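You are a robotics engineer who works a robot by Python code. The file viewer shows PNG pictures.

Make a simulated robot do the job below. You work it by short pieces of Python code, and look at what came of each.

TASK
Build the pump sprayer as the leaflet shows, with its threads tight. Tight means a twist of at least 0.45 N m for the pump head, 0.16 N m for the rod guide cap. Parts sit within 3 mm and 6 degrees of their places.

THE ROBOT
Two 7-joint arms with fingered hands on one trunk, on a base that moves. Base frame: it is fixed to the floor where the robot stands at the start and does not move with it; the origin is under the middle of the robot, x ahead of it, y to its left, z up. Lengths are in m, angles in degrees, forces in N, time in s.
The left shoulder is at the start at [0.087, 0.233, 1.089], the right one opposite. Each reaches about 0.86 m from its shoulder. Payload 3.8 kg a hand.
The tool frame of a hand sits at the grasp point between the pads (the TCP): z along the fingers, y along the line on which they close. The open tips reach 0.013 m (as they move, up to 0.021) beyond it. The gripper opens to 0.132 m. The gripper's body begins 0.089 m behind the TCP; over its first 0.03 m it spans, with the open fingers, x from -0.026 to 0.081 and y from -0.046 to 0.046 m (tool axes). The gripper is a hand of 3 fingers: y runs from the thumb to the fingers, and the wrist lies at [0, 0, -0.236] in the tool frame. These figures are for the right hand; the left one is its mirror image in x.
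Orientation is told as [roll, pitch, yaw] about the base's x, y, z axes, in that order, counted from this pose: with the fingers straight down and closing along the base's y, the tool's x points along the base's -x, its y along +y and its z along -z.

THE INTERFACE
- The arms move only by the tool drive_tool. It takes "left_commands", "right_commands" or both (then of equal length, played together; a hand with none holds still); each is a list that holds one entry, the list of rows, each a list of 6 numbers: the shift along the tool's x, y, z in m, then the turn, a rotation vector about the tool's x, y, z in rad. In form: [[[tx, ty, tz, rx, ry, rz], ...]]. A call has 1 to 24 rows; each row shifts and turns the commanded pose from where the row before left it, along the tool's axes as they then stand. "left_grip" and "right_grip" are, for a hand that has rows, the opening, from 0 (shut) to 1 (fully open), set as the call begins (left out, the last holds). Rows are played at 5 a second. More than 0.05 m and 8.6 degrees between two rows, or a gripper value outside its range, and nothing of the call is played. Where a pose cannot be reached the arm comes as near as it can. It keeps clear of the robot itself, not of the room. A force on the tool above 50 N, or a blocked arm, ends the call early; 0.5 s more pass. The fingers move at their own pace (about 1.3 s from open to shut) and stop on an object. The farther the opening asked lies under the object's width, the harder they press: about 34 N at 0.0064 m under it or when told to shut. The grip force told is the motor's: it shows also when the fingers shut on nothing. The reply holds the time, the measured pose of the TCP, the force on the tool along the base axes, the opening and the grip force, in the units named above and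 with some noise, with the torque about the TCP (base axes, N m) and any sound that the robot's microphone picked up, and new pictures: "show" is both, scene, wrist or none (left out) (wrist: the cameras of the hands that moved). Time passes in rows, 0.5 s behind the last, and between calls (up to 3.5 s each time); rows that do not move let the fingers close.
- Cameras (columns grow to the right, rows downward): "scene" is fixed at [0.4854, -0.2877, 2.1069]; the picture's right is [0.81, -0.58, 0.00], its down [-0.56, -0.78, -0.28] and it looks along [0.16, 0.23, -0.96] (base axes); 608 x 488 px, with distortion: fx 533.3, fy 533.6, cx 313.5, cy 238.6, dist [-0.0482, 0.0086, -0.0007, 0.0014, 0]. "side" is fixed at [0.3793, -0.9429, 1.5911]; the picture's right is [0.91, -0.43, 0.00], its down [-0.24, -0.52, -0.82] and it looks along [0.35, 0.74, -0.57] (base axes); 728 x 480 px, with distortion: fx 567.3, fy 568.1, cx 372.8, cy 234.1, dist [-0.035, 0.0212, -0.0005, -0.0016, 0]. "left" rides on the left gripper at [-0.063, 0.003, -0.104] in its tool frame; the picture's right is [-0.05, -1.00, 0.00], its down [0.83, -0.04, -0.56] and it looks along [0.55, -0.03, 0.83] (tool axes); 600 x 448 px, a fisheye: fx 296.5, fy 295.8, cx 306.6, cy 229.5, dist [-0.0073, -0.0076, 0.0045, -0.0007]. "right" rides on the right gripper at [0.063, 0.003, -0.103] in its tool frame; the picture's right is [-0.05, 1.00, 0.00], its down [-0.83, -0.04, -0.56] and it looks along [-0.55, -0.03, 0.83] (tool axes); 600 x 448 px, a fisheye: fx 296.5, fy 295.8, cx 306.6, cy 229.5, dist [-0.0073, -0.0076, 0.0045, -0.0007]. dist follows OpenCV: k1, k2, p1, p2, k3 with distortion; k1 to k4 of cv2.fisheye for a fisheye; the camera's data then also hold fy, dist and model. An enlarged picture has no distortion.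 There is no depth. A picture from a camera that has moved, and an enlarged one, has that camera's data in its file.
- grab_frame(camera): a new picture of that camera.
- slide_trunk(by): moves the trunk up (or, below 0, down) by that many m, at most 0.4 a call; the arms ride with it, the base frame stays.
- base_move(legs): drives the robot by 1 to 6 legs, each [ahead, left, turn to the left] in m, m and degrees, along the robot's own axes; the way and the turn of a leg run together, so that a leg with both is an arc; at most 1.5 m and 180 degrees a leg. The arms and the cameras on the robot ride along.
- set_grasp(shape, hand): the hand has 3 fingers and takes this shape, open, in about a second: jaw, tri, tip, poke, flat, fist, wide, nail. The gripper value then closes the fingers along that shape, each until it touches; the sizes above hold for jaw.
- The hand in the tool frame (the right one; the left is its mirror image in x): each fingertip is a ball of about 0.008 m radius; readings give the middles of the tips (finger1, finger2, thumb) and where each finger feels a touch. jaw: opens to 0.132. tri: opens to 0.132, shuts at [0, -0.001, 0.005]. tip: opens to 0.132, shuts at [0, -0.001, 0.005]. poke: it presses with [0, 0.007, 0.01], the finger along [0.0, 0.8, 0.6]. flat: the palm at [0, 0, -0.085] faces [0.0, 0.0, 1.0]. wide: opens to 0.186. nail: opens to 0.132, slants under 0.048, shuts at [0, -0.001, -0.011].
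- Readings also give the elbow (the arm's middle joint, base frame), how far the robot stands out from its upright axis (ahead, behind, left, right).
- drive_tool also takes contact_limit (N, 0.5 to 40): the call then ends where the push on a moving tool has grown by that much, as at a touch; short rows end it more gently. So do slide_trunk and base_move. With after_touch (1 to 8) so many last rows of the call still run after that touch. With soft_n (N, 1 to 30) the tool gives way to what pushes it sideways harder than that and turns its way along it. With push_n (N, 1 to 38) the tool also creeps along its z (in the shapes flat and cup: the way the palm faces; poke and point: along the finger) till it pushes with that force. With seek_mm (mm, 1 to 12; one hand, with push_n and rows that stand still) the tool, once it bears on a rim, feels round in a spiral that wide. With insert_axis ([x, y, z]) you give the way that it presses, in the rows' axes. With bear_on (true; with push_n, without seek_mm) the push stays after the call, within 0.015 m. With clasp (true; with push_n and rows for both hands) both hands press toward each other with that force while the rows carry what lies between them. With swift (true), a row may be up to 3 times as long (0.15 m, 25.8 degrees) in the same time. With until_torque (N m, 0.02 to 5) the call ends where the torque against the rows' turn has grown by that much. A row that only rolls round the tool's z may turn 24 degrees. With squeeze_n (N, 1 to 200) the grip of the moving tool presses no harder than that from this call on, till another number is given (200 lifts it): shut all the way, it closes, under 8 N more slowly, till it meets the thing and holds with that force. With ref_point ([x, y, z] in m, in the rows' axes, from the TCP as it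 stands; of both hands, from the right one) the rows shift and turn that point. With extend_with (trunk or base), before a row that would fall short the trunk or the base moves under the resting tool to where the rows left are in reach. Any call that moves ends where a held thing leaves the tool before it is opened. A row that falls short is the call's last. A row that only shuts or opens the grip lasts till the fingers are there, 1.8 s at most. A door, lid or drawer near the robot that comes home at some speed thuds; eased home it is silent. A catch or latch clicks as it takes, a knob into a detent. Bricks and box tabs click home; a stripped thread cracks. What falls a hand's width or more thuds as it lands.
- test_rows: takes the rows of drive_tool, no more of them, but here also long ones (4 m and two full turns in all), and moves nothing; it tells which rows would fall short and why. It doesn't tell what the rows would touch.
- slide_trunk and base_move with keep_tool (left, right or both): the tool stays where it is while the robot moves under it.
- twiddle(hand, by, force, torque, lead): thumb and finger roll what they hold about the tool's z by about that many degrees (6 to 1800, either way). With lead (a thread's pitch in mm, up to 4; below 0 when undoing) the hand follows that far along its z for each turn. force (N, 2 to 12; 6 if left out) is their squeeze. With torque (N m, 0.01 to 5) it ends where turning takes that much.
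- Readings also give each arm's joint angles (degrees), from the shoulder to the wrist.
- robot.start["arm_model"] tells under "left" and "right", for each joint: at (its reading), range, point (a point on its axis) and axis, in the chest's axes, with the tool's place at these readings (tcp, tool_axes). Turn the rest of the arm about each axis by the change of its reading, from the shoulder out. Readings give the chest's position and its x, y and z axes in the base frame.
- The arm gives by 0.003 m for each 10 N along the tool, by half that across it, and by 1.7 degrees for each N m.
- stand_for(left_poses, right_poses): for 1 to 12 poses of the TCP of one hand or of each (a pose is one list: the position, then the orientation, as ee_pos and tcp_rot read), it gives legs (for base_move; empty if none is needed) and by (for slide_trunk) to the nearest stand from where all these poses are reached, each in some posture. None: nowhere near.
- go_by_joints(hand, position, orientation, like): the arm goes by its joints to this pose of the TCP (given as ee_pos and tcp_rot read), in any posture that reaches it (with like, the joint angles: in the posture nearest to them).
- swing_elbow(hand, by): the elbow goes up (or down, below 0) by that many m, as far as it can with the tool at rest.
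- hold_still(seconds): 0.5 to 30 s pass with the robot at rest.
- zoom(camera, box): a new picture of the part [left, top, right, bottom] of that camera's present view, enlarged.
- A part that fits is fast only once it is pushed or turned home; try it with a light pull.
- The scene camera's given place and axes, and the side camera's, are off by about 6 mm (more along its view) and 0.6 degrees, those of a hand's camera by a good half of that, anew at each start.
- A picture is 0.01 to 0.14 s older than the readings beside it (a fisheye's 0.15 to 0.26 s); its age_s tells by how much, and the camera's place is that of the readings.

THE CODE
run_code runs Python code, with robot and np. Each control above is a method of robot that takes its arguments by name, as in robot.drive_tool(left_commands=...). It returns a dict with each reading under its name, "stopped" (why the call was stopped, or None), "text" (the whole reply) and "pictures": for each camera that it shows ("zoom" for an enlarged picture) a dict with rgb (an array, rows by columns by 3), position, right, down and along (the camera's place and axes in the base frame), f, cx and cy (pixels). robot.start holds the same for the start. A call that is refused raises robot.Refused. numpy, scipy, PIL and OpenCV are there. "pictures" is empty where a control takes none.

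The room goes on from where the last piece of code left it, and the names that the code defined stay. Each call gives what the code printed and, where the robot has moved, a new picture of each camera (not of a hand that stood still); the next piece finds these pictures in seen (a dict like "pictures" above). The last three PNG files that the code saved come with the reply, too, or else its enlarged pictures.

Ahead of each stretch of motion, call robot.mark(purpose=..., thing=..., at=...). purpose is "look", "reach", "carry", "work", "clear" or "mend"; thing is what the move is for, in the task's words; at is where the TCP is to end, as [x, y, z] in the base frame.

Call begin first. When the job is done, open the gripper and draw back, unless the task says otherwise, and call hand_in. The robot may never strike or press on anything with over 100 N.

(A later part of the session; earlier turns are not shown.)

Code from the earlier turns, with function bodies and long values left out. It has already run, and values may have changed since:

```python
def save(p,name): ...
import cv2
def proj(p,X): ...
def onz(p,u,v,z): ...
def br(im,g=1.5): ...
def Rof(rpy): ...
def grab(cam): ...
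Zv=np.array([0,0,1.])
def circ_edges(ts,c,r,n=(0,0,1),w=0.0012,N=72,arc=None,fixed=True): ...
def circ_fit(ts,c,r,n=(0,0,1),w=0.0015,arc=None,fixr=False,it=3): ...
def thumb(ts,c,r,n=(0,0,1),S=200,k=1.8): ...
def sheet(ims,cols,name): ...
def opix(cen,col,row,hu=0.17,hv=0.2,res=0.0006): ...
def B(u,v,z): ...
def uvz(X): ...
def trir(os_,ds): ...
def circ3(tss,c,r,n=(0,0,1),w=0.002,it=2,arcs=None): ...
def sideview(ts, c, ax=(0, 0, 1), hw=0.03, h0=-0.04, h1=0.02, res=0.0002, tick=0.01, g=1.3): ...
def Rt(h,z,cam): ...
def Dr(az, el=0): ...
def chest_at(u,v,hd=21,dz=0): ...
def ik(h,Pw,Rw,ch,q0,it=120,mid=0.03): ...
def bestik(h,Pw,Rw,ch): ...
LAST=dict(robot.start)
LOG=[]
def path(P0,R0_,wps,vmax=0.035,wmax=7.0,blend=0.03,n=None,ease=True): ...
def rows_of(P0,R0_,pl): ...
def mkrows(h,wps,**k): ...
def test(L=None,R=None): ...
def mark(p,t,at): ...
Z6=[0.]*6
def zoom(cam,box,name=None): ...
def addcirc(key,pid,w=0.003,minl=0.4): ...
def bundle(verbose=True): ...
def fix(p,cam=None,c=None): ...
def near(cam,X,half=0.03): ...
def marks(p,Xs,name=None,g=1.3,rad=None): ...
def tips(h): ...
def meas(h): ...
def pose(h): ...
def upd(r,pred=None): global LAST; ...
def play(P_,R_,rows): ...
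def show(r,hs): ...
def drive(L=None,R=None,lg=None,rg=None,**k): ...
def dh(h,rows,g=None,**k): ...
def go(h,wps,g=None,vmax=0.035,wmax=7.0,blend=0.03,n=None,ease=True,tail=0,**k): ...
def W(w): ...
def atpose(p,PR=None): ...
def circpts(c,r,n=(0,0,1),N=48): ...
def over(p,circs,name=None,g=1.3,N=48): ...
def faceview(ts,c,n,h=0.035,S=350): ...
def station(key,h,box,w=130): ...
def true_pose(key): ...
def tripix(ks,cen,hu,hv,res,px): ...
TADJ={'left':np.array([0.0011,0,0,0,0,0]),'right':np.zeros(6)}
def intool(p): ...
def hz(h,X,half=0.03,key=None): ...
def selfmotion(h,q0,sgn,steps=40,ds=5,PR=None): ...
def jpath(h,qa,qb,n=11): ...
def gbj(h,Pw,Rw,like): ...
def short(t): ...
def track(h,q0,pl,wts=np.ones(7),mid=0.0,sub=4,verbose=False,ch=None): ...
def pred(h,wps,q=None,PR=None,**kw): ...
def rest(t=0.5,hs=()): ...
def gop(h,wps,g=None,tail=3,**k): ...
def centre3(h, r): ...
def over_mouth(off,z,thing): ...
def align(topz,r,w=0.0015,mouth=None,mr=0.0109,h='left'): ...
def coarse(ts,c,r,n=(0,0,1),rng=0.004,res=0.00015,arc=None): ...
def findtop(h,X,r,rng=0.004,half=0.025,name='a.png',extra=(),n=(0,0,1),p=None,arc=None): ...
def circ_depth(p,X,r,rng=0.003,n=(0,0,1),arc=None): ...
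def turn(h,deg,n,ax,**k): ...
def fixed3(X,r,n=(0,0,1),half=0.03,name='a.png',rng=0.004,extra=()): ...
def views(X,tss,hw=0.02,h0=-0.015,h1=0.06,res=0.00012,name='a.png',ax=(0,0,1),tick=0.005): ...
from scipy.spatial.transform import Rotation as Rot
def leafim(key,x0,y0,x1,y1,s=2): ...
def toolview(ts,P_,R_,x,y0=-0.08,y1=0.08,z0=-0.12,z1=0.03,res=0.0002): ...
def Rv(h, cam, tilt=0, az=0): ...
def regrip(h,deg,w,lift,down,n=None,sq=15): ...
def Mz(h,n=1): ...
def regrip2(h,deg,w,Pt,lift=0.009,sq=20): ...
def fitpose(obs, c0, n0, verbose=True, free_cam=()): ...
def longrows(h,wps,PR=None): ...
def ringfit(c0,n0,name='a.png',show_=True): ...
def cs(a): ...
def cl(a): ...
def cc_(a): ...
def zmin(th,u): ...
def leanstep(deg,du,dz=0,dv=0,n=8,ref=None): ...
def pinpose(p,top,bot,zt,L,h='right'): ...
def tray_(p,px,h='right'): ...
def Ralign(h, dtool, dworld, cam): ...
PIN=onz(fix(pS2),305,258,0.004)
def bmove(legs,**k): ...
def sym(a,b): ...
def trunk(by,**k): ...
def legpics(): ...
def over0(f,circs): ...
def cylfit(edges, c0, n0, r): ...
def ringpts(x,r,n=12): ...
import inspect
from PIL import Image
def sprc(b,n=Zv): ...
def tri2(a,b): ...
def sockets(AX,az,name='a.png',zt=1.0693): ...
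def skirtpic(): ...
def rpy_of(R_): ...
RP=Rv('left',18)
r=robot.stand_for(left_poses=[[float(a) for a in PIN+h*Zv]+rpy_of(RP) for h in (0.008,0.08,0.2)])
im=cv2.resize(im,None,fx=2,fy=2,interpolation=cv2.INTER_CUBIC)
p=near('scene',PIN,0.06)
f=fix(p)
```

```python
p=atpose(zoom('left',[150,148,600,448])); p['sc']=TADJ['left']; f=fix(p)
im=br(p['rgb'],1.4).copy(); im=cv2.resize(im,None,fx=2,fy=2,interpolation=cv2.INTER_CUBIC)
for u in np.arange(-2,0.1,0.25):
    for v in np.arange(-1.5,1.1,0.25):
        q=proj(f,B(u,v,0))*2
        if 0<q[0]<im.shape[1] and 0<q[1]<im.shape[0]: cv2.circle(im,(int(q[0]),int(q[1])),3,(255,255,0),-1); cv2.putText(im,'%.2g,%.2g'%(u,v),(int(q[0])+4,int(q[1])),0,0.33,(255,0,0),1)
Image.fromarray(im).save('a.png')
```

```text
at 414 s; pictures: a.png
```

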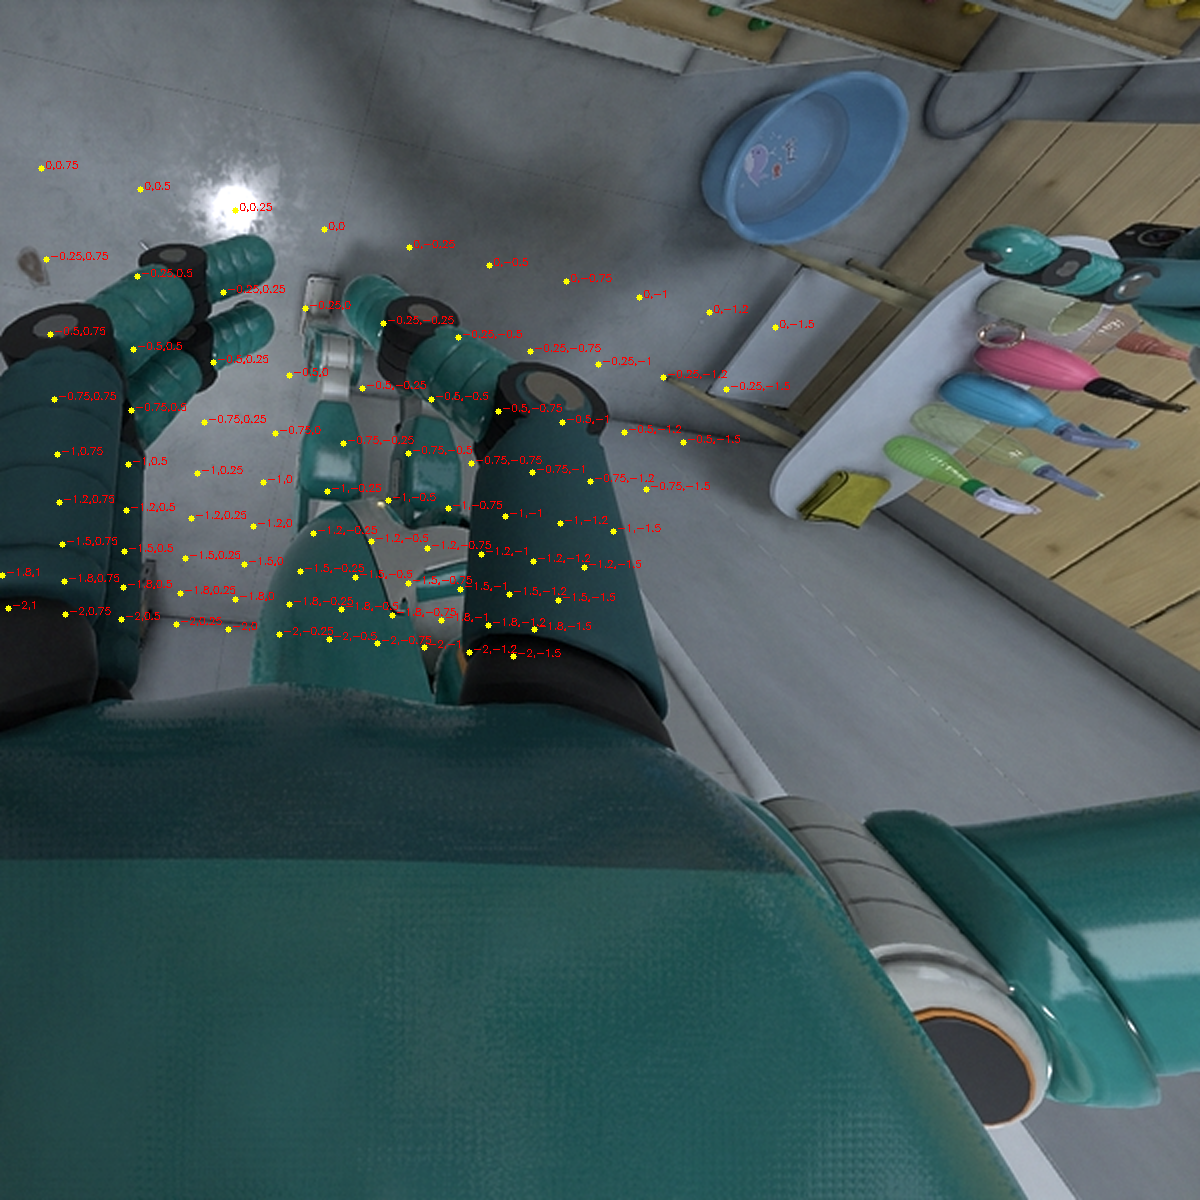

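```python
bmove([[0,0.15,0],[-0.13,0.15,0]])
P_,R_=pose('left'); print(uvz(P_))
```

```text
left t 417.6 uvz [0.0919 0.4135 1.0288] rot [-1.3, -7.7, 30.9] F [ 0.8  0.2 -0.3] M [-0.01 -0.03 -0.01] w 0.0197 g 0.1 q [111.9, 82.6, -52.5, 113.9, -75.2, 104.3, -19.3]
right t 417.6 uvz [0.227  0.0579 0.9591] rot [-0.7, 86.2, -93.3] F [-0.5 -0.9 -1. ] M [ 0.   -0.05  0.  ] w 0.132 g 0.0 q [94.4, 80.3, -84.4, 101.7, 36.0, 28.4, 138.1]
  | stops so far: 1
base uv [-0.371  0.162] 21.2 stands out [0.679, 0.28, 0.552, 0.569]
[0.0919 0.4135 1.0288]
at 418 s; pictures: scene, right, left, side
```

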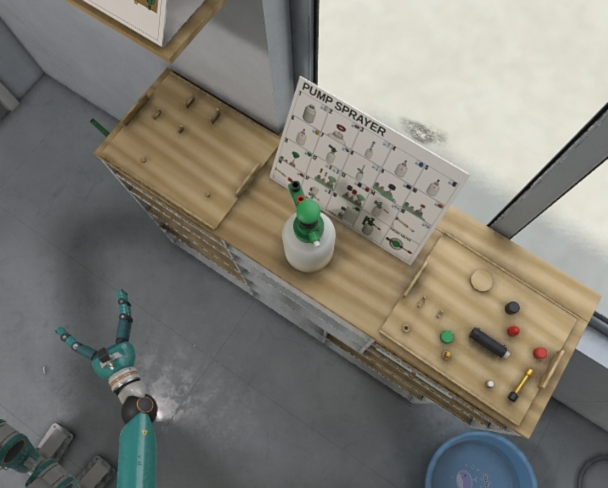

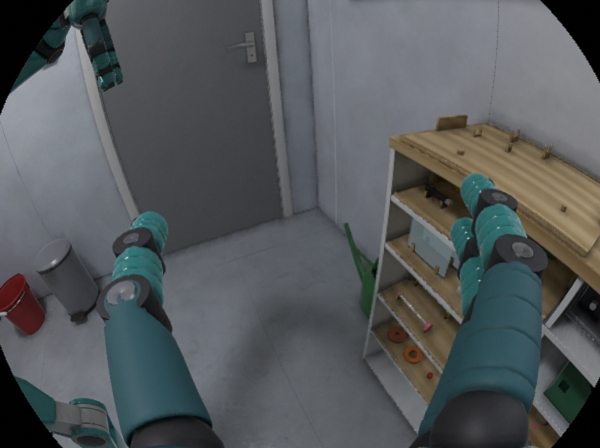

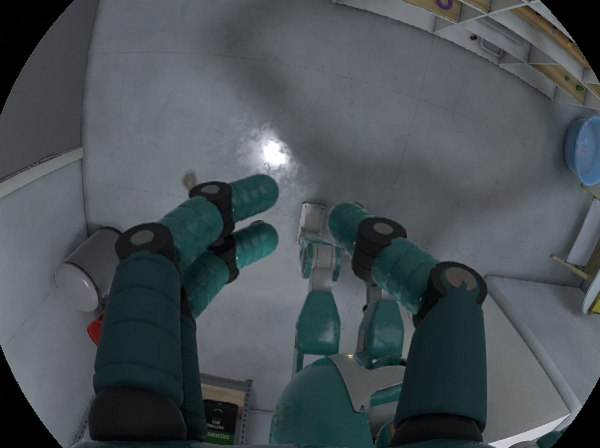

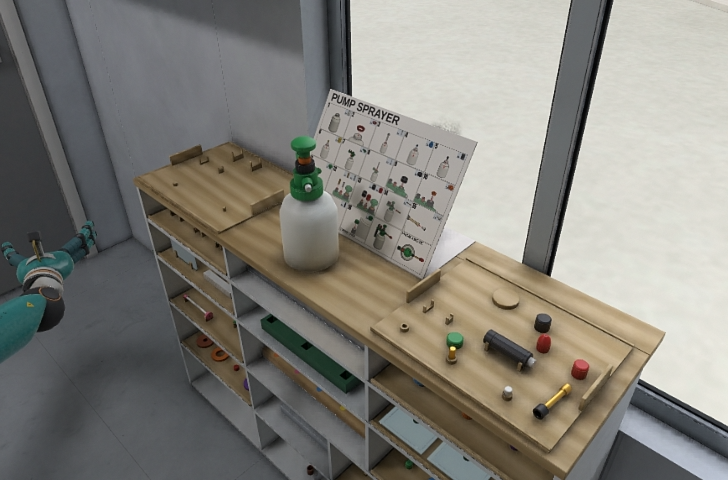

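```python
trunk(-0.35)
RP=Rv('left',18)
wl=[(PIN+B(0.09,0,0.36),Rv('left',14,4,0)),(PIN+0.16*Zv,RP),(PIN+0.07*Zv,RP)]
q=pred('left',wl+[(PIN+0.008*Zv,RP)]); print(robot.test_rows(left_commands=[longrows('left',wl+[(PIN+0.005*Zv,RP)])])['text'][:400])
```

```text
left t 422.3 uvz [0.0921 0.4141 0.6796] rot [-1.2, -7.6, 31.0] F [0.2 0.2 0.4] M [ 0.02 -0.02  0.  ] w 0.0197 g 0.0 q [120.6, 88.1, -28.4, 128.6, -66.4, 115.3, -4.7]
right t 422.3 uvz [0.2278 0.0581 0.6096] rot [-3.2, 86.0, -95.8] F [0.2 0.2 0.6] M [-0.01  0.06  0.  ] w 0.132 g 0.0 q [87.9, 96.1, -56.1, 121.7, 34.3, 18.8, 136.2]
  | stops so far: 1
chest [-0.243  0.166  0.726] bow 47.6 [-0.027, 0.455] [0.679, 0.297, 0.568, 0.603]
    [118.  91. -29. 131. -67. 112.  -5.] 0.0 [-0.03  0.67  0.77]
    [ 49. 130.   3. 138. -65.  67. -22.] 0.0319 [-0.13  0.66  0.89]
    [ 19. 104.  16. 138. -90.  75. -20.] 0.0599 [-0.14  0.72  0.75]
    [   8.   45.    8.  139. -141.   92.  -45.] 0.0343 [-0.34  0.64  0.51]
    [   1.   40.   -8.  128. -160.   73.  -43.] 0.0 [-0.39  0.61  0.52]
    [  12.   34.  -17.   97. -163.   54.  -45.] 0.0 [-0.36  0.58  0.46]
    [  14.   33.  -18.   93. -163.   51.  -46.] 0.0 [-0.35  0.57  0.46]
left hand would fall short: row 1, 2, 3, 4 (row 1: joint 4 at its end (1 is at the shoulder); short by 0.218 m and 4.0 degrees; another posture of the arm reaches the last pose; with extend_with the robot looks for a place from which the rows are in reach)
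left fingertips at the last pose, as now bent (base frame): [[-0.315, 0.418, 0.001], [-0.333, 0.403, 0.001], [-0.301, 0.382, 0.003]]
at 422 s; pictures: scene, right, left, side
```

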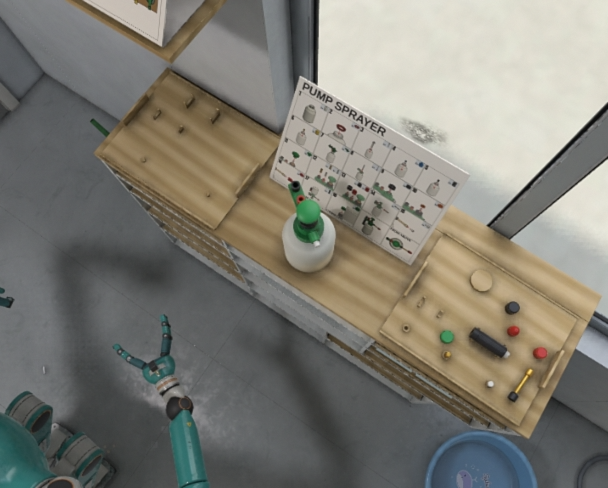

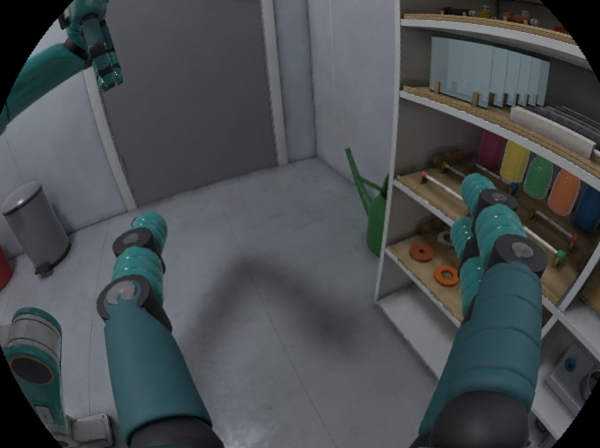

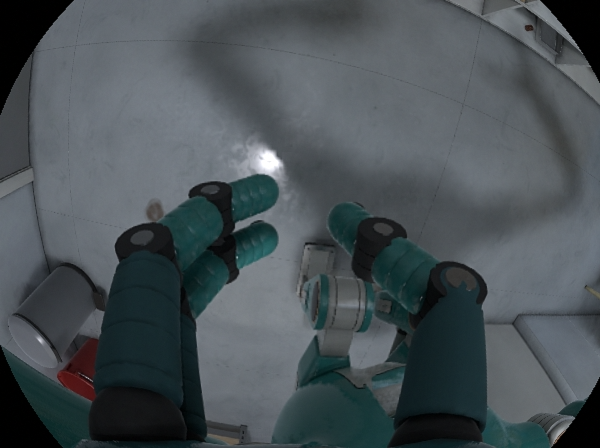

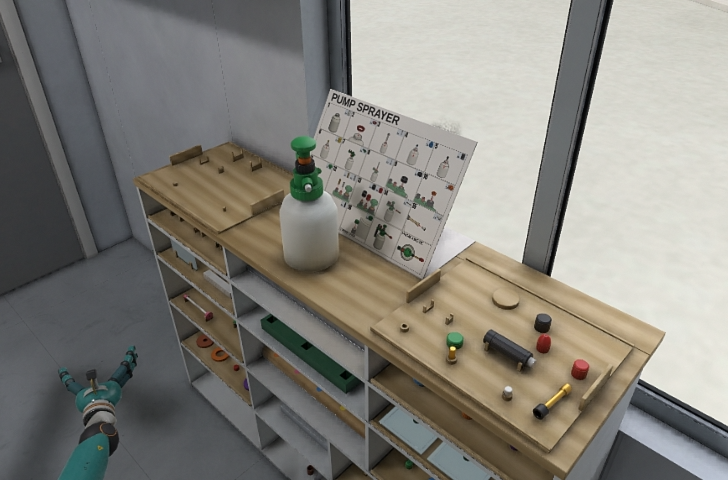

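```python
pe=np.array([0.006,0,0.005])
def PinT(R_,PINc,azf,h):
    # TCP so that the pinch centre is over the point 8.5 mm from the far end
    return PINc-0.0065*Dr(azf)-R_@pe+(0.004+h)*Zv
PH=PinT(RP,PIN,228,0.06)
for wl in ([(B(0.20,0.44,0.50),Rv('left',12,12,0)),(B(0.12,0.47,0.26),Rv('left',15,12,0)),(B(-0.07,0.485,0.11),Rv('left',18,4,0)),(PH,RP)],
           [(B(0.20,0.42,0.50),Rv('left',12,25,-20)),(B(0.12,0.44,0.26),Rv('left',15,20,-30)),(B(-0.07,0.475,0.11),Rv('left',18,6,-30)),(PH,RP)]):
    q=pred('left',wl+[(PH-0.06*Zv,RP)],vmax=0.045); print(robot.test_rows(left_commands=[longrows('left',wl+[(PH-0.06*Zv,RP)])])['text'][:400]); print(len(mkrows('left',wl,vmax=0.045,blend=0.08)))
```

```text
[118.  90. -30. 129. -70. 112.  -7.] 0.0 [-0.02  0.67  0.76]
    [ 98.  90. -42. 123. -97.  89. -19.] 0.0 [-0.03  0.68  0.71]
    [  78.   89.  -53.  126. -120.   67.  -11.] 0.0 [-0.06  0.69  0.67]
    [  60.   82.  -61.  121. -144.   56.   -1.] 0.0 [-0.1   0.69  0.61]
    [  42.   71.  -65.  112. -161.   49.    6.] 0.0 [-0.17  0.69  0.55]
    [  35.   58.  -60.   93. -163.   41.   -3.] 0.0 [-0.21  0.65  0.49]
every row is in reach
left fingertips at the last pose, as now bent (base frame): [[-0.308, 0.428, 0.005], [-0.326, 0.413, 0.005], [-0.294, 0.392, 0.007]]
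19
    [117.  90. -29. 130. -70. 110.  -8.] 0.0 [-0.03  0.67  0.76]
    [  89.   97.  -38.  132. -103.   71.  -14.] 0.0 [-0.07  0.7   0.73]
    [  68.   91.  -49.  129. -128.   53.   -7.] 0.0 [-0.09  0.7   0.67]
    [  52.   81.  -54.  122. -147.   48.   -1.] 0.0 [-0.12  0.7   0.6 ]
    [  37.   70.  -58.  112. -161.   48.    2.] 0.0 [-0.19  0.69  0.54]
    [  36.   58.  -60.   93. -163.   41.   -2.] 0.0 [-0.21  0.65  0.49]
every row is in reach
left fingertips at the last pose, as now bent (base frame): [[-0.308, 0.428, 0.005], [-0.326, 0.413, 0.005], [-0.294, 0.392, 0.007]]
19
at 422 s; pictures: scene, side
```

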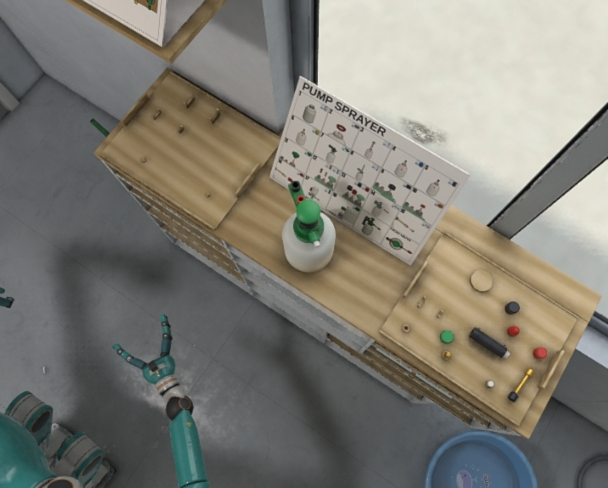

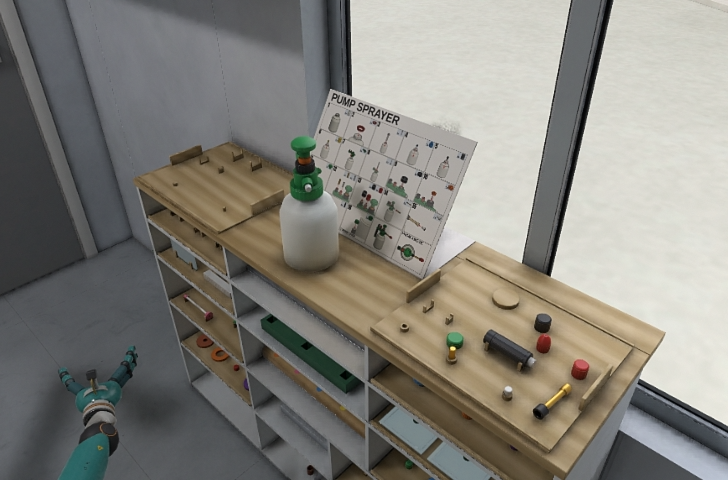

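```python
PH=PinT(RP,PIN,228,0.05)
wl=[(B(0.20,0.44,0.50),Rv('left',12,12,0)),(B(0.12,0.47,0.26),Rv('left',15,12,0)),(B(-0.07,0.485,0.11),Rv('left',18,4,0)),(PH,RP,0.03)]
mark('mend','steel pin on the floor',PH-0.05*Zv)
gop('left',wl,g=W(0.03),vmax=0.045,blend=0.06,tail=3)
p=hz('left',PIN,0.04); save(p,'a.png'); print(proj(fix(p),PIN)); print(LAST['left_fingertips'])
```

```text
left t 427.0 uvz [-0.1402  0.4891  0.061 ] rot [0.0, -0.1, 39.0] F [0.  0.1 0.3] M [-0.01  0.01 -0.01] w 0.0292 g 0.1 q [36.4, 65.7, -62.8, 105.1, -164.1, 45.9, 3.5]
  | left_mean force: [0.1, 0.25, -0.21]
  | right_mean force: [0.3, 0.07, 0.12]
  | stops so far: 1
[291.3666 318.8999]
[[-0.0128, 0.0224, 0.0057], [0.0122, 0.023, 0.0063], [0.0, -0.0238, 0.0047]]
at 427 s; pictures: scene, left, side, a.png
```

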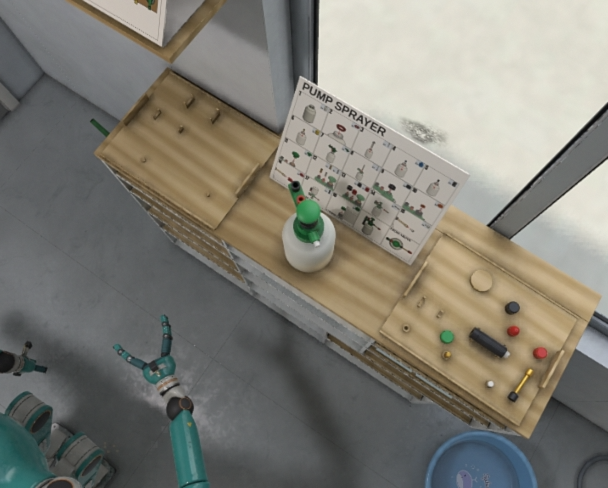

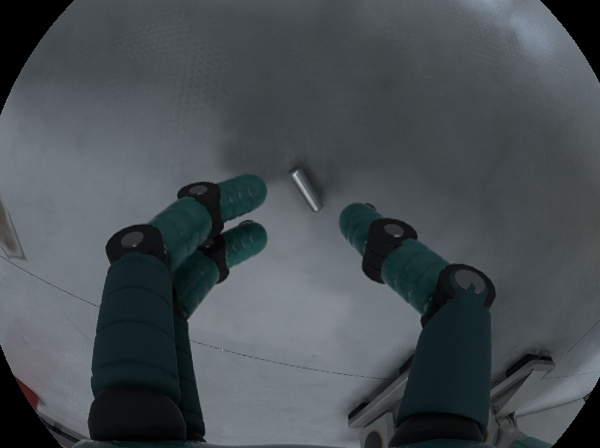

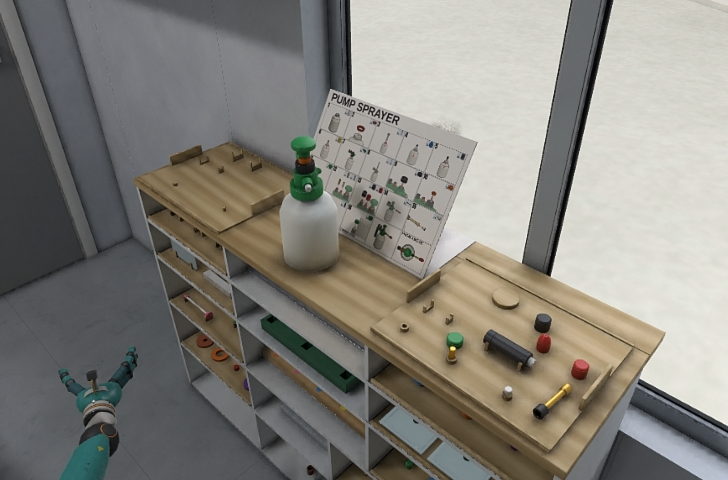

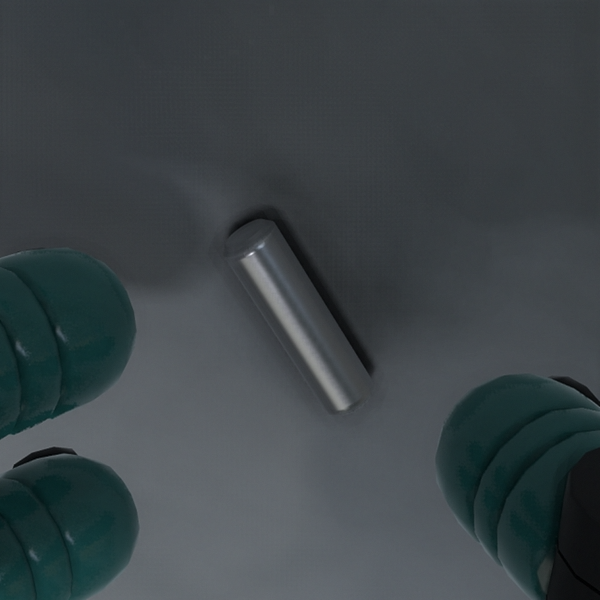

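```python
f=fix(p)
A_=onz(f,249,237,0.004); B_=onz(f,350,396,0.004)
print(uvz(A_).round(4),uvz(B_).round(4),np.linalg.norm(A_-B_)); d=uvz(B_-A_); azf=np.degrees(np.arctan2(d[1],d[0])); print(azf)
e=(B_-A_)/np.linalg.norm(B_-A_)
im=over0(f,[(A_,0.004,e),(A_+0.03*e,0.004,e)])
Image.fromarray(cv2.resize(br(im,1.3)[170:450,170:450],None,fx=3,fy=3,interpolation=cv2.INTER_CUBIC)).save('a.png')
P_,R_=pose('left'); print('tool',R_.T@(A_-P_),R_.T@e)
```

```text
[-0.1417  0.4939  0.004 ] [-0.1596  0.4717  0.004 ] 0.028507799923522696
-128.99468155418063
tool [0.     0.0051 0.057 ] [ 0.8386 -0.5447 -0.0015]
at 427 s; pictures: a.png
```

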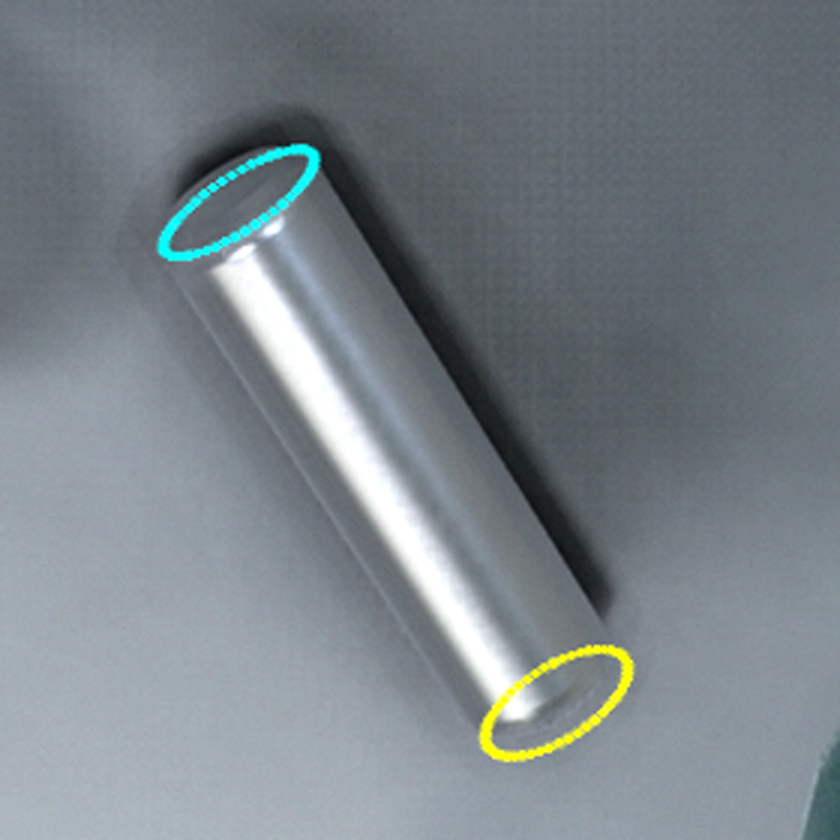

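```python
k=0
for l in LOG:
    if 'right_gripper_width' in l and l['right_gripper_width']<0.012 and l.get('right_grip_force',0)>3 and l['time']>280:
        print(l['time'],l['right_gripper_width'],l['right_grip_force'],l['right_fingertips'],l.get('right_touch')); k+=1
        if k>8: break
print([ (l['time'],l['left_gripper_width'],l['left_fingertips']) for l in LOG if 'left_gripper_width' in l and l['left_gripper_width']<0.021][-14::3])
```

```text
324.8 0.0005 7.0 [[0.0118, 0.0101, 0.0056], [-0.0119, 0.004, 0.0047], [-0.0004, -0.0066, 0.0036]] [[0.0097, 0.0049, 0.0046], None, [0.0044, -0.0017, 0.0043]]
326.7 0.0002 13.6 [[0.0118, 0.0101, 0.0056], [-0.0116, 0.0019, 0.003], [-0.0006, -0.0066, 0.0035]] [[0.0095, 0.0048, 0.0048], None, [0.0024, -0.001, 0.0039]]
331.0 0.0002 14.1 [[0.0111, 0.0086, 0.0056], [-0.0116, 0.0019, 0.003], [-0.0001, -0.0059, 0.0041]] [[0.009, 0.0036, 0.005], None, [0.0029, -0.0018, 0.0047]]
334.4 0.0002 13.5 [[0.0111, 0.0086, 0.0056], [-0.0116, 0.0019, 0.003], [-0.0001, -0.0059, 0.0041]] [[0.0089, 0.0043, 0.0061], None, [0.003, -0.0025, 0.004]]
334.9 0.0002 13.5 [[0.0111, 0.0086, 0.0056], [-0.0116, 0.0019, 0.003], [-0.0001, -0.0059, 0.0041]] [[0.0092, 0.0037, 0.0048], None, [0.0035, -0.0017, 0.0042]]
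336.7 0.0002 20.1 [[0.0111, 0.0086, 0.0056], [-0.0123, -0.0005, 0.0014], [-0.0001, -0.0059, 0.0041]] [[0.0086, 0.0042, 0.0053], None, [0.002, -0.0031, 0.0047]]
[(391.7, 0.0028, [[-0.0117, 0.0088, 0.005], [0.0127, 0.009, 0.0055], [0.0006, -0.0098, 0.0047]]), (396.8, 0.0027, [[-0.0121, 0.0107, 0.005], [0.0127, 0.009, 0.0055], [0.0006, -0.0098, 0.0047]]), (402.8, 0.0197, [[-0.012, 0.0177, 0.0063], [0.0115, 0.0177, 0.0054], [0.0, -0.0187, 0.0043]]), (405.4, 0.0197, [[-0.012, 0.0177, 0.0063], [0.0115, 0.0177, 0.0054], [0.0, -0.0187, 0.0043]]), (417.6, 0.0197, [[-0.012, 0.0177, 0.0063], [0.0115, 0.0177, 0.0054], [0.0, -0.0187, 0.0043]])]
at 427 s; pictures: none, as the robot has not moved
```

```python
RP=Rv('left',14); pe=np.array([0.006,0,0.005])
Pg=A_+0.0075*e-RP@pe; Pg[2]=0.013
mark('mend','steel pin on the floor',Pg)
go('left',[(Pg+0.012*Zv,RP)],g=W(0.015),vmax=0.015,tail=1)
go('left',[(Pg-0.005*Zv,RP)],vmax=0.002,ease=False,contact_limit=2.5)
rest(0.5,['left'])
p=hz('left',A_+0.01*e,0.03); f=fix(p); P_,R_=pose('left')
T=[P_+R_@np.array(t) for t in LAST['left_fingertips']]; print(LAST['left_fingertips'])
Image.fromarray(over0(f,[(A_,0.004,e),(A_+0.03*e,0.004,e)]+[(t,0.008,t-f['position']) for t in T])).save('a.png')
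```

```text
left t 428.3 uvz [-0.1407  0.4902  0.0252] rot [-0.2, -0.1, 34.9] F [ 0.5 -0.1 -0.1] M [ 0.02  0.   -0.02] w 0.0153 g 0.1 q [38.6, 61.1, -65.1, 96.1, -164.1, 41.6, -1.6]
  | stops so far: 1
STOPPED: stopped in row 8 (left hand): the force on the tool changed by as much as was asked; the commanded pose now lies on the row's line, as far along as the tool got
left t 430.3 uvz [-0.1403  0.4893  0.0147] rot [-0.1, -0.1, 34.9] F [ 0.2 -0.4  1. ] M [-0.01 -0.05  0.  ] w 0.0154 g 0.2 q [39.0, 59.5, -65.2, 93.3, -164.0, 40.5, -2.2]
  | left_touch: [[-0.0109, 0.0153, 0.0152], -, -]
  | stops so far: 1
  | stopped in row 8 (left hand): the force on the tool changed by as much as was asked; the commanded pose now lies on the row's line, as far along as the tool got
left t 430.9 uvz [-0.1403  0.4893  0.0147] rot [-0.1, -0.1, 34.9] F [-0.  -0.1  0.6] M [0.04 0.02 0.01] w 0.0154 g 0.0 q [39.0, 59.5, -65.2, 93.3, -164.0, 40.5, -2.2]
  | left_mean force: [-0.02, 0.56, 1.05]
  | left_touch: [[-0.0113, 0.0154, 0.0149], -, -]
  | right_mean force: [-0.17, 0.09, -0.19]
  | stops so far: 1
[[-0.0124, 0.0166, 0.0044], [0.0119, 0.0162, 0.0045], [0.0006, -0.0175, 0.0039]]
at 431 s; pictures: scene, left, side, a.png
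```

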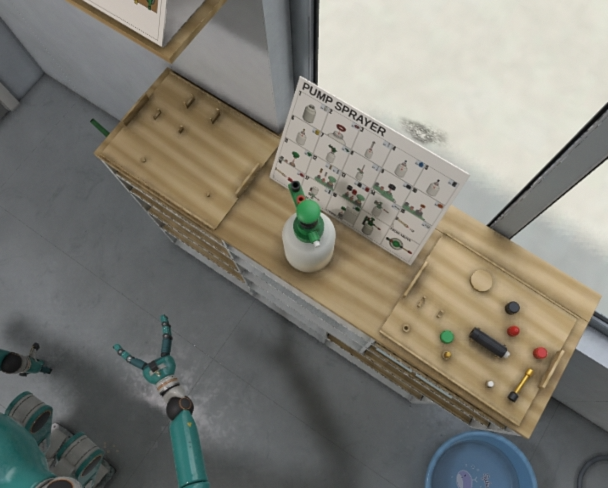

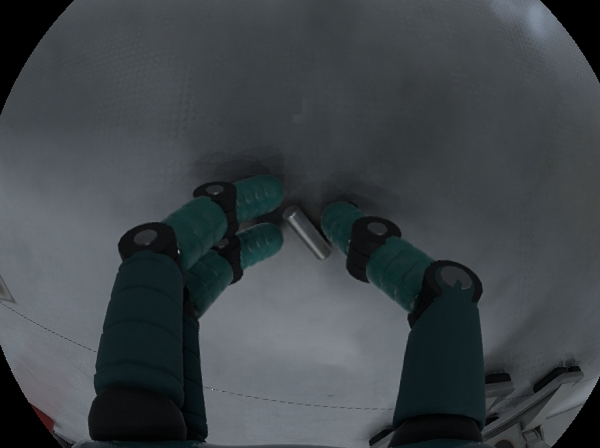

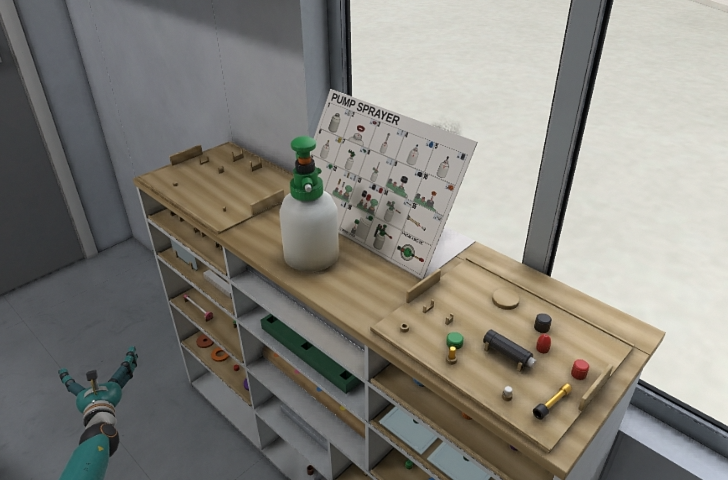

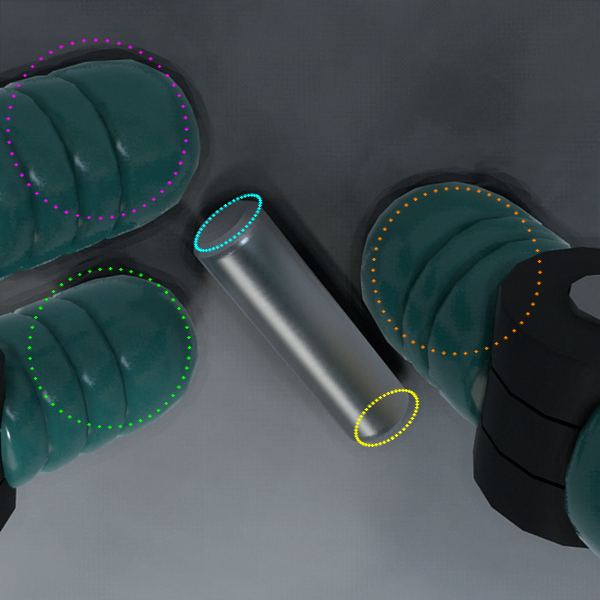

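```python
dh('left',[Z6]*6,0,squeeze_n=6)
print(LAST['left_fingertips'])
def pinlook(name='a.png',c=(0.012,-0.004,0.009),half=0.03):
    P_,R_=pose('left'); p=hz('left',P_+R_@np.array(c),half); Image.fromarray(br(p['rgb'],1.6)).save(name); return p
p=pinlook()
```

```text
left t 432.6 uvz [-0.1394  0.4887  0.0148] rot [-0.1, -0.1, 34.9] F [-0.7 -0.5  1.6] M [-0.04 -0.01 -0.02] w 0.0002 g 5.3 q [39.1, 59.5, -65.2, 93.4, -163.9, 40.6, -2.3]
  | left_mean force: [-0.22, 0.12, 1.04]
  | left_touch: [-, [0.008, 0.0023, 0.0092], [0.0002, -0.001, 0.0073]]
  | right_mean force: [0.11, 0.18, 0.07]
  | stops so far: 1
[[-0.0125, 0.0043, 0.0036], [0.0116, 0.006, 0.0047], [-0.0009, -0.0064, 0.0034]]
at 433 s; pictures: scene, left, side, a.png
```

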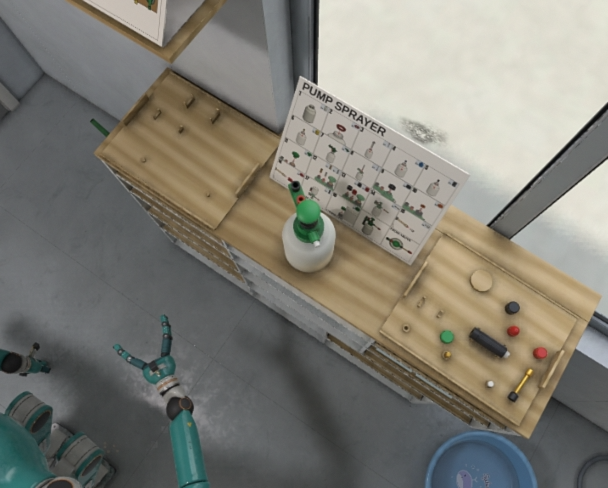

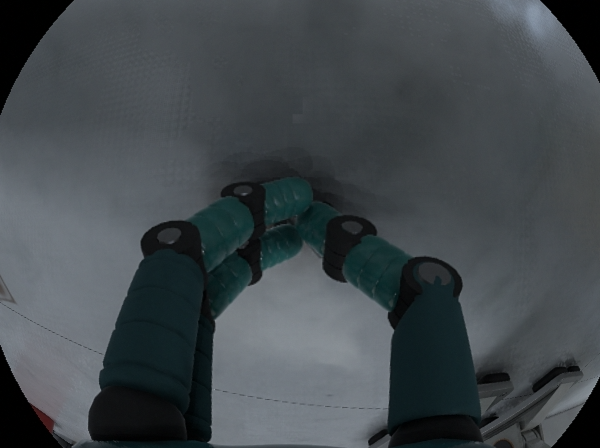

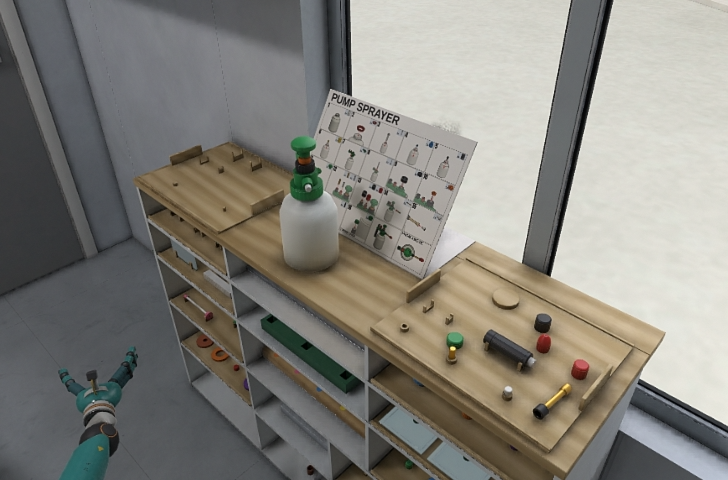

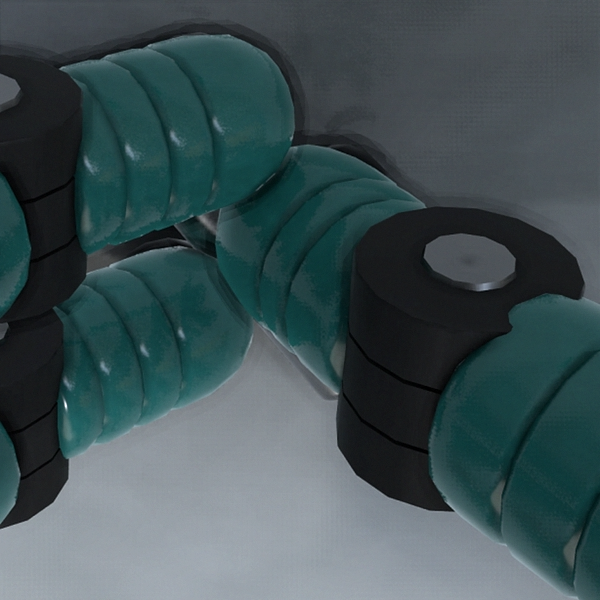

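```python
P_,R_=pose('left')
go('left',[(P_+0.008*Zv,None)],vmax=0.004,ease=False,tail=3)
print(LAST['left_fingertips'])
p=pinlook()
```

```text
left t 433.7 uvz [-0.14    0.4894  0.0229] rot [-0.2, -0.1, 34.9] F [ 0.3 -0.2  0.3] M [-0.02  0.03  0.01] w 0.0002 g 5.9 q [38.6, 60.6, -64.9, 95.4, -164.0, 41.5, -2.0]
  | left_mean force: [-0.05, -0.42, 0.1]
  | right_mean force: [0.11, 0.07, -0.02]
  | stops so far: 1
[[-0.0125, 0.0043, 0.0036], [0.0118, 0.0044, 0.0035], [0.0001, -0.0042, 0.0032]]
at 434 s; pictures: scene, left, side, a.png
```

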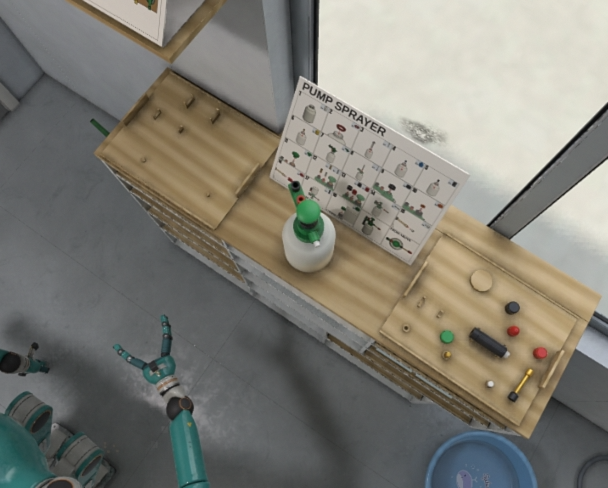

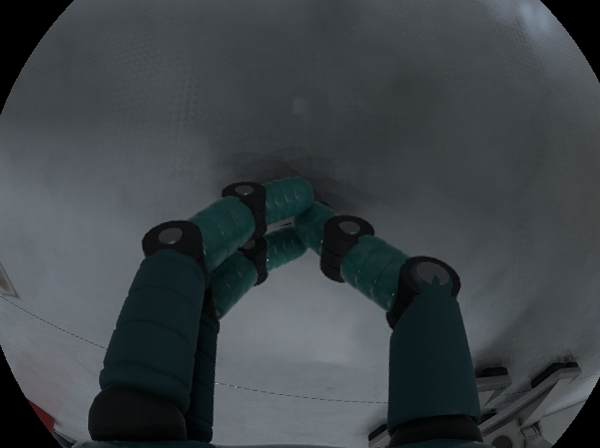

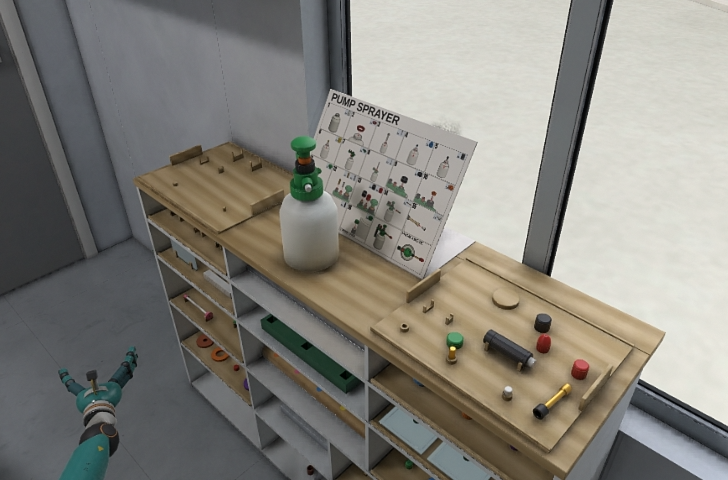

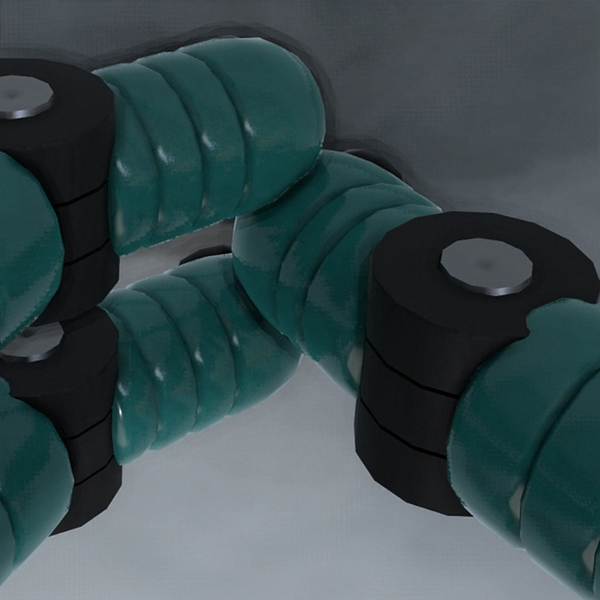

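```python
P_,R_=pose('left')
go('left',[(P_+0.014*Zv,None)],vmax=0.01,ease=False)
r=robot.set_grasp(shape='nail',hand='left'); upd(r); print(LAST['left_fingertips'])
dh('left',[Z6]*3,W(0.02)); print(LAST['left_fingertips'])
p=pinlook(c=(0.008,0,0.02),half=0.04)
```

```text
left t 434.6 uvz [-0.1403  0.4897  0.0372] rot [-0.1, -0.1, 34.9] F [ 0.8 -0.7 -0.3] M [-0.02  0.02  0.01] w 0.0002 g 6.0 q [37.8, 62.6, -64.2, 99.2, -164.0, 43.2, -1.4]
  | stops so far: 1
[[-0.0121, 0.0704, 0.0059], [0.0125, 0.0664, 0.008], [-0.0001, -0.0712, 0.0062]]
left t 438.3 uvz [-0.1404  0.4897  0.0374] rot [-0.1, -0.1, 34.9] F [-0.2 -0.2  1. ] M [-0.01 -0.01 -0.01] w 0.0203 g 0.0 q [37.8, 62.6, -64.2, 99.2, -164.0, 43.2, -1.4]
  | left_mean force: [-0.03, 0.15, -0.14]
  | right_mean force: [-0.07, 0.07, -0.02]
  | stops so far: 1
[[-0.012, 0.0178, -0.0117], [0.0121, 0.0178, -0.0106], [-0.0004, -0.0183, -0.012]]
at 438 s; pictures: scene, left, side, a.png
```

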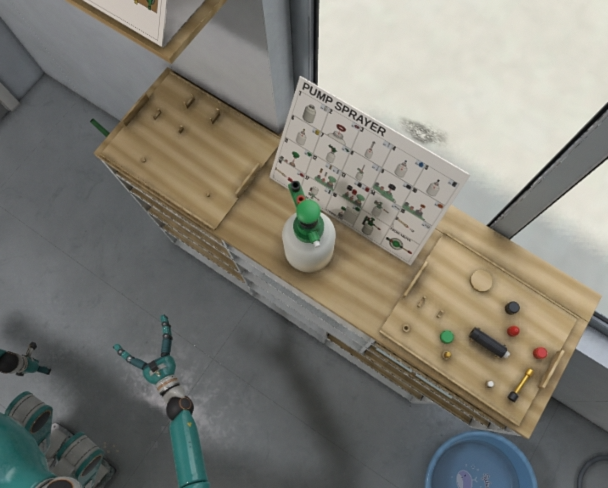

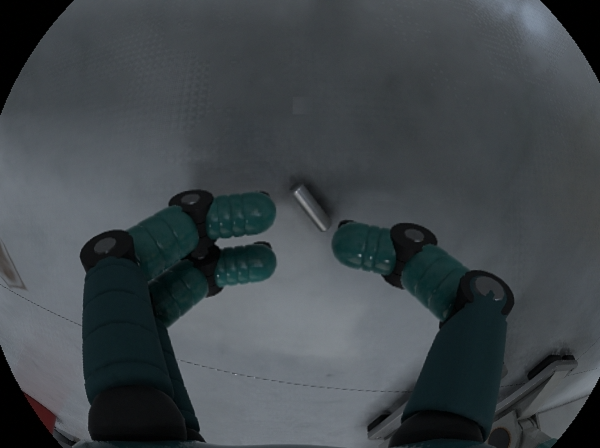

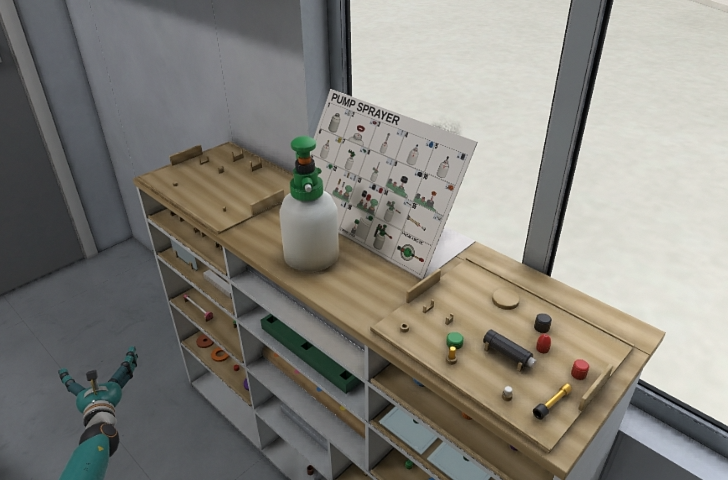

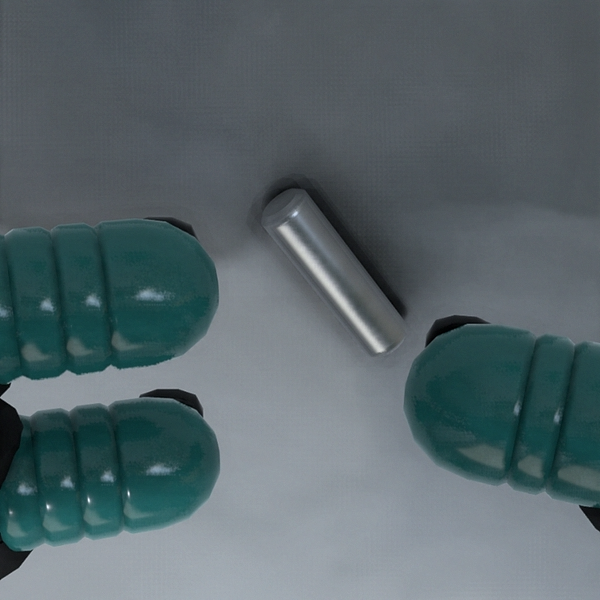

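```python
f=fix(p)
A_=onz(f,284,207,0.004); B_=onz(f,388,338,0.004); e=(B_-A_)/np.linalg.norm(B_-A_); d=uvz(e); azf=np.degrees(np.arctan2(d[1],d[0]))%360
print(uvz(A_).round(4),np.linalg.norm(A_-B_),azf)
RP=Rv('left',azf-215); pe=np.array([0.006,0,0])
Pg=A_+0.008*e-RP@pe; Pg[2]=-0.002
go('left',[(Pg+0.02*Zv,RP),(Pg+0.008*Zv,RP,0.006)],vmax=0.012,blend=0)
go('left',[(Pg-0.005*Zv,RP)],vmax=0.002,ease=False,contact_limit=3)
rest(0.5,['left']); print(LAST['left_fingertips'])
p=pinlook(c=(0.010,-0.003,-0.006),half=0.03)
```

```text
[-0.141   0.4928  0.004 ] 0.028553423344357124 232.047386501296
left t 439.7 uvz [-0.1402  0.488   0.0053] rot [0.0, 0.0, 37.9] F [-0.  -0.3  0. ] M [-0.03 -0.01 -0.02] w 0.0202 g 0.1 q [38.4, 57.5, -63.8, 90.7, -163.5, 39.9, -1.4]
  | stops so far: 1
STOPPED: stopped in row 7 (left hand): the force on the tool changed by as much as was asked; the commanded pose now lies on the row's line, as far along as the tool got
left t 441.6 uvz [-0.14    0.488  -0.0022] rot [0.0, 0.0, 38.4] F [-0.7 -0.1  0.8] M [0.03 0.02 0.04] w 0.0205 g 0.1 q [38.6, 56.3, -63.8, 88.5, -163.3, 39.0, -1.6]
  | left_touch: [-, [0.0118, 0.0169, -0.0032], -]
  | stops so far: 1
  | stopped in row 7 (left hand): the force on the tool changed by as much as was asked; the commanded pose now lies on the row's line, as far along as the tool got
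left t 442.1 uvz [-0.1399  0.488  -0.0022] rot [0.0, 0.0, 38.4] F [0.  0.  1.2] M [-0.02 -0.    0.  ] w 0.02 g 0.1 q [38.6, 56.3, -63.7, 88.5, -163.4, 39.0, -1.6]
  | left_mean force: [0.01, -0.25, 0.61]
  | left_touch: [-, -, [-0.0006, -0.0197, -0.0022]]
  | right_mean force: [-0.24, 0.04, 0.13]
  | stops so far: 1
[[-0.012, 0.0178, -0.0117], [0.0121, 0.0178, -0.0106], [-0.0004, -0.0183, -0.012]]
at 442 s; pictures: scene, left, side, a.png
```

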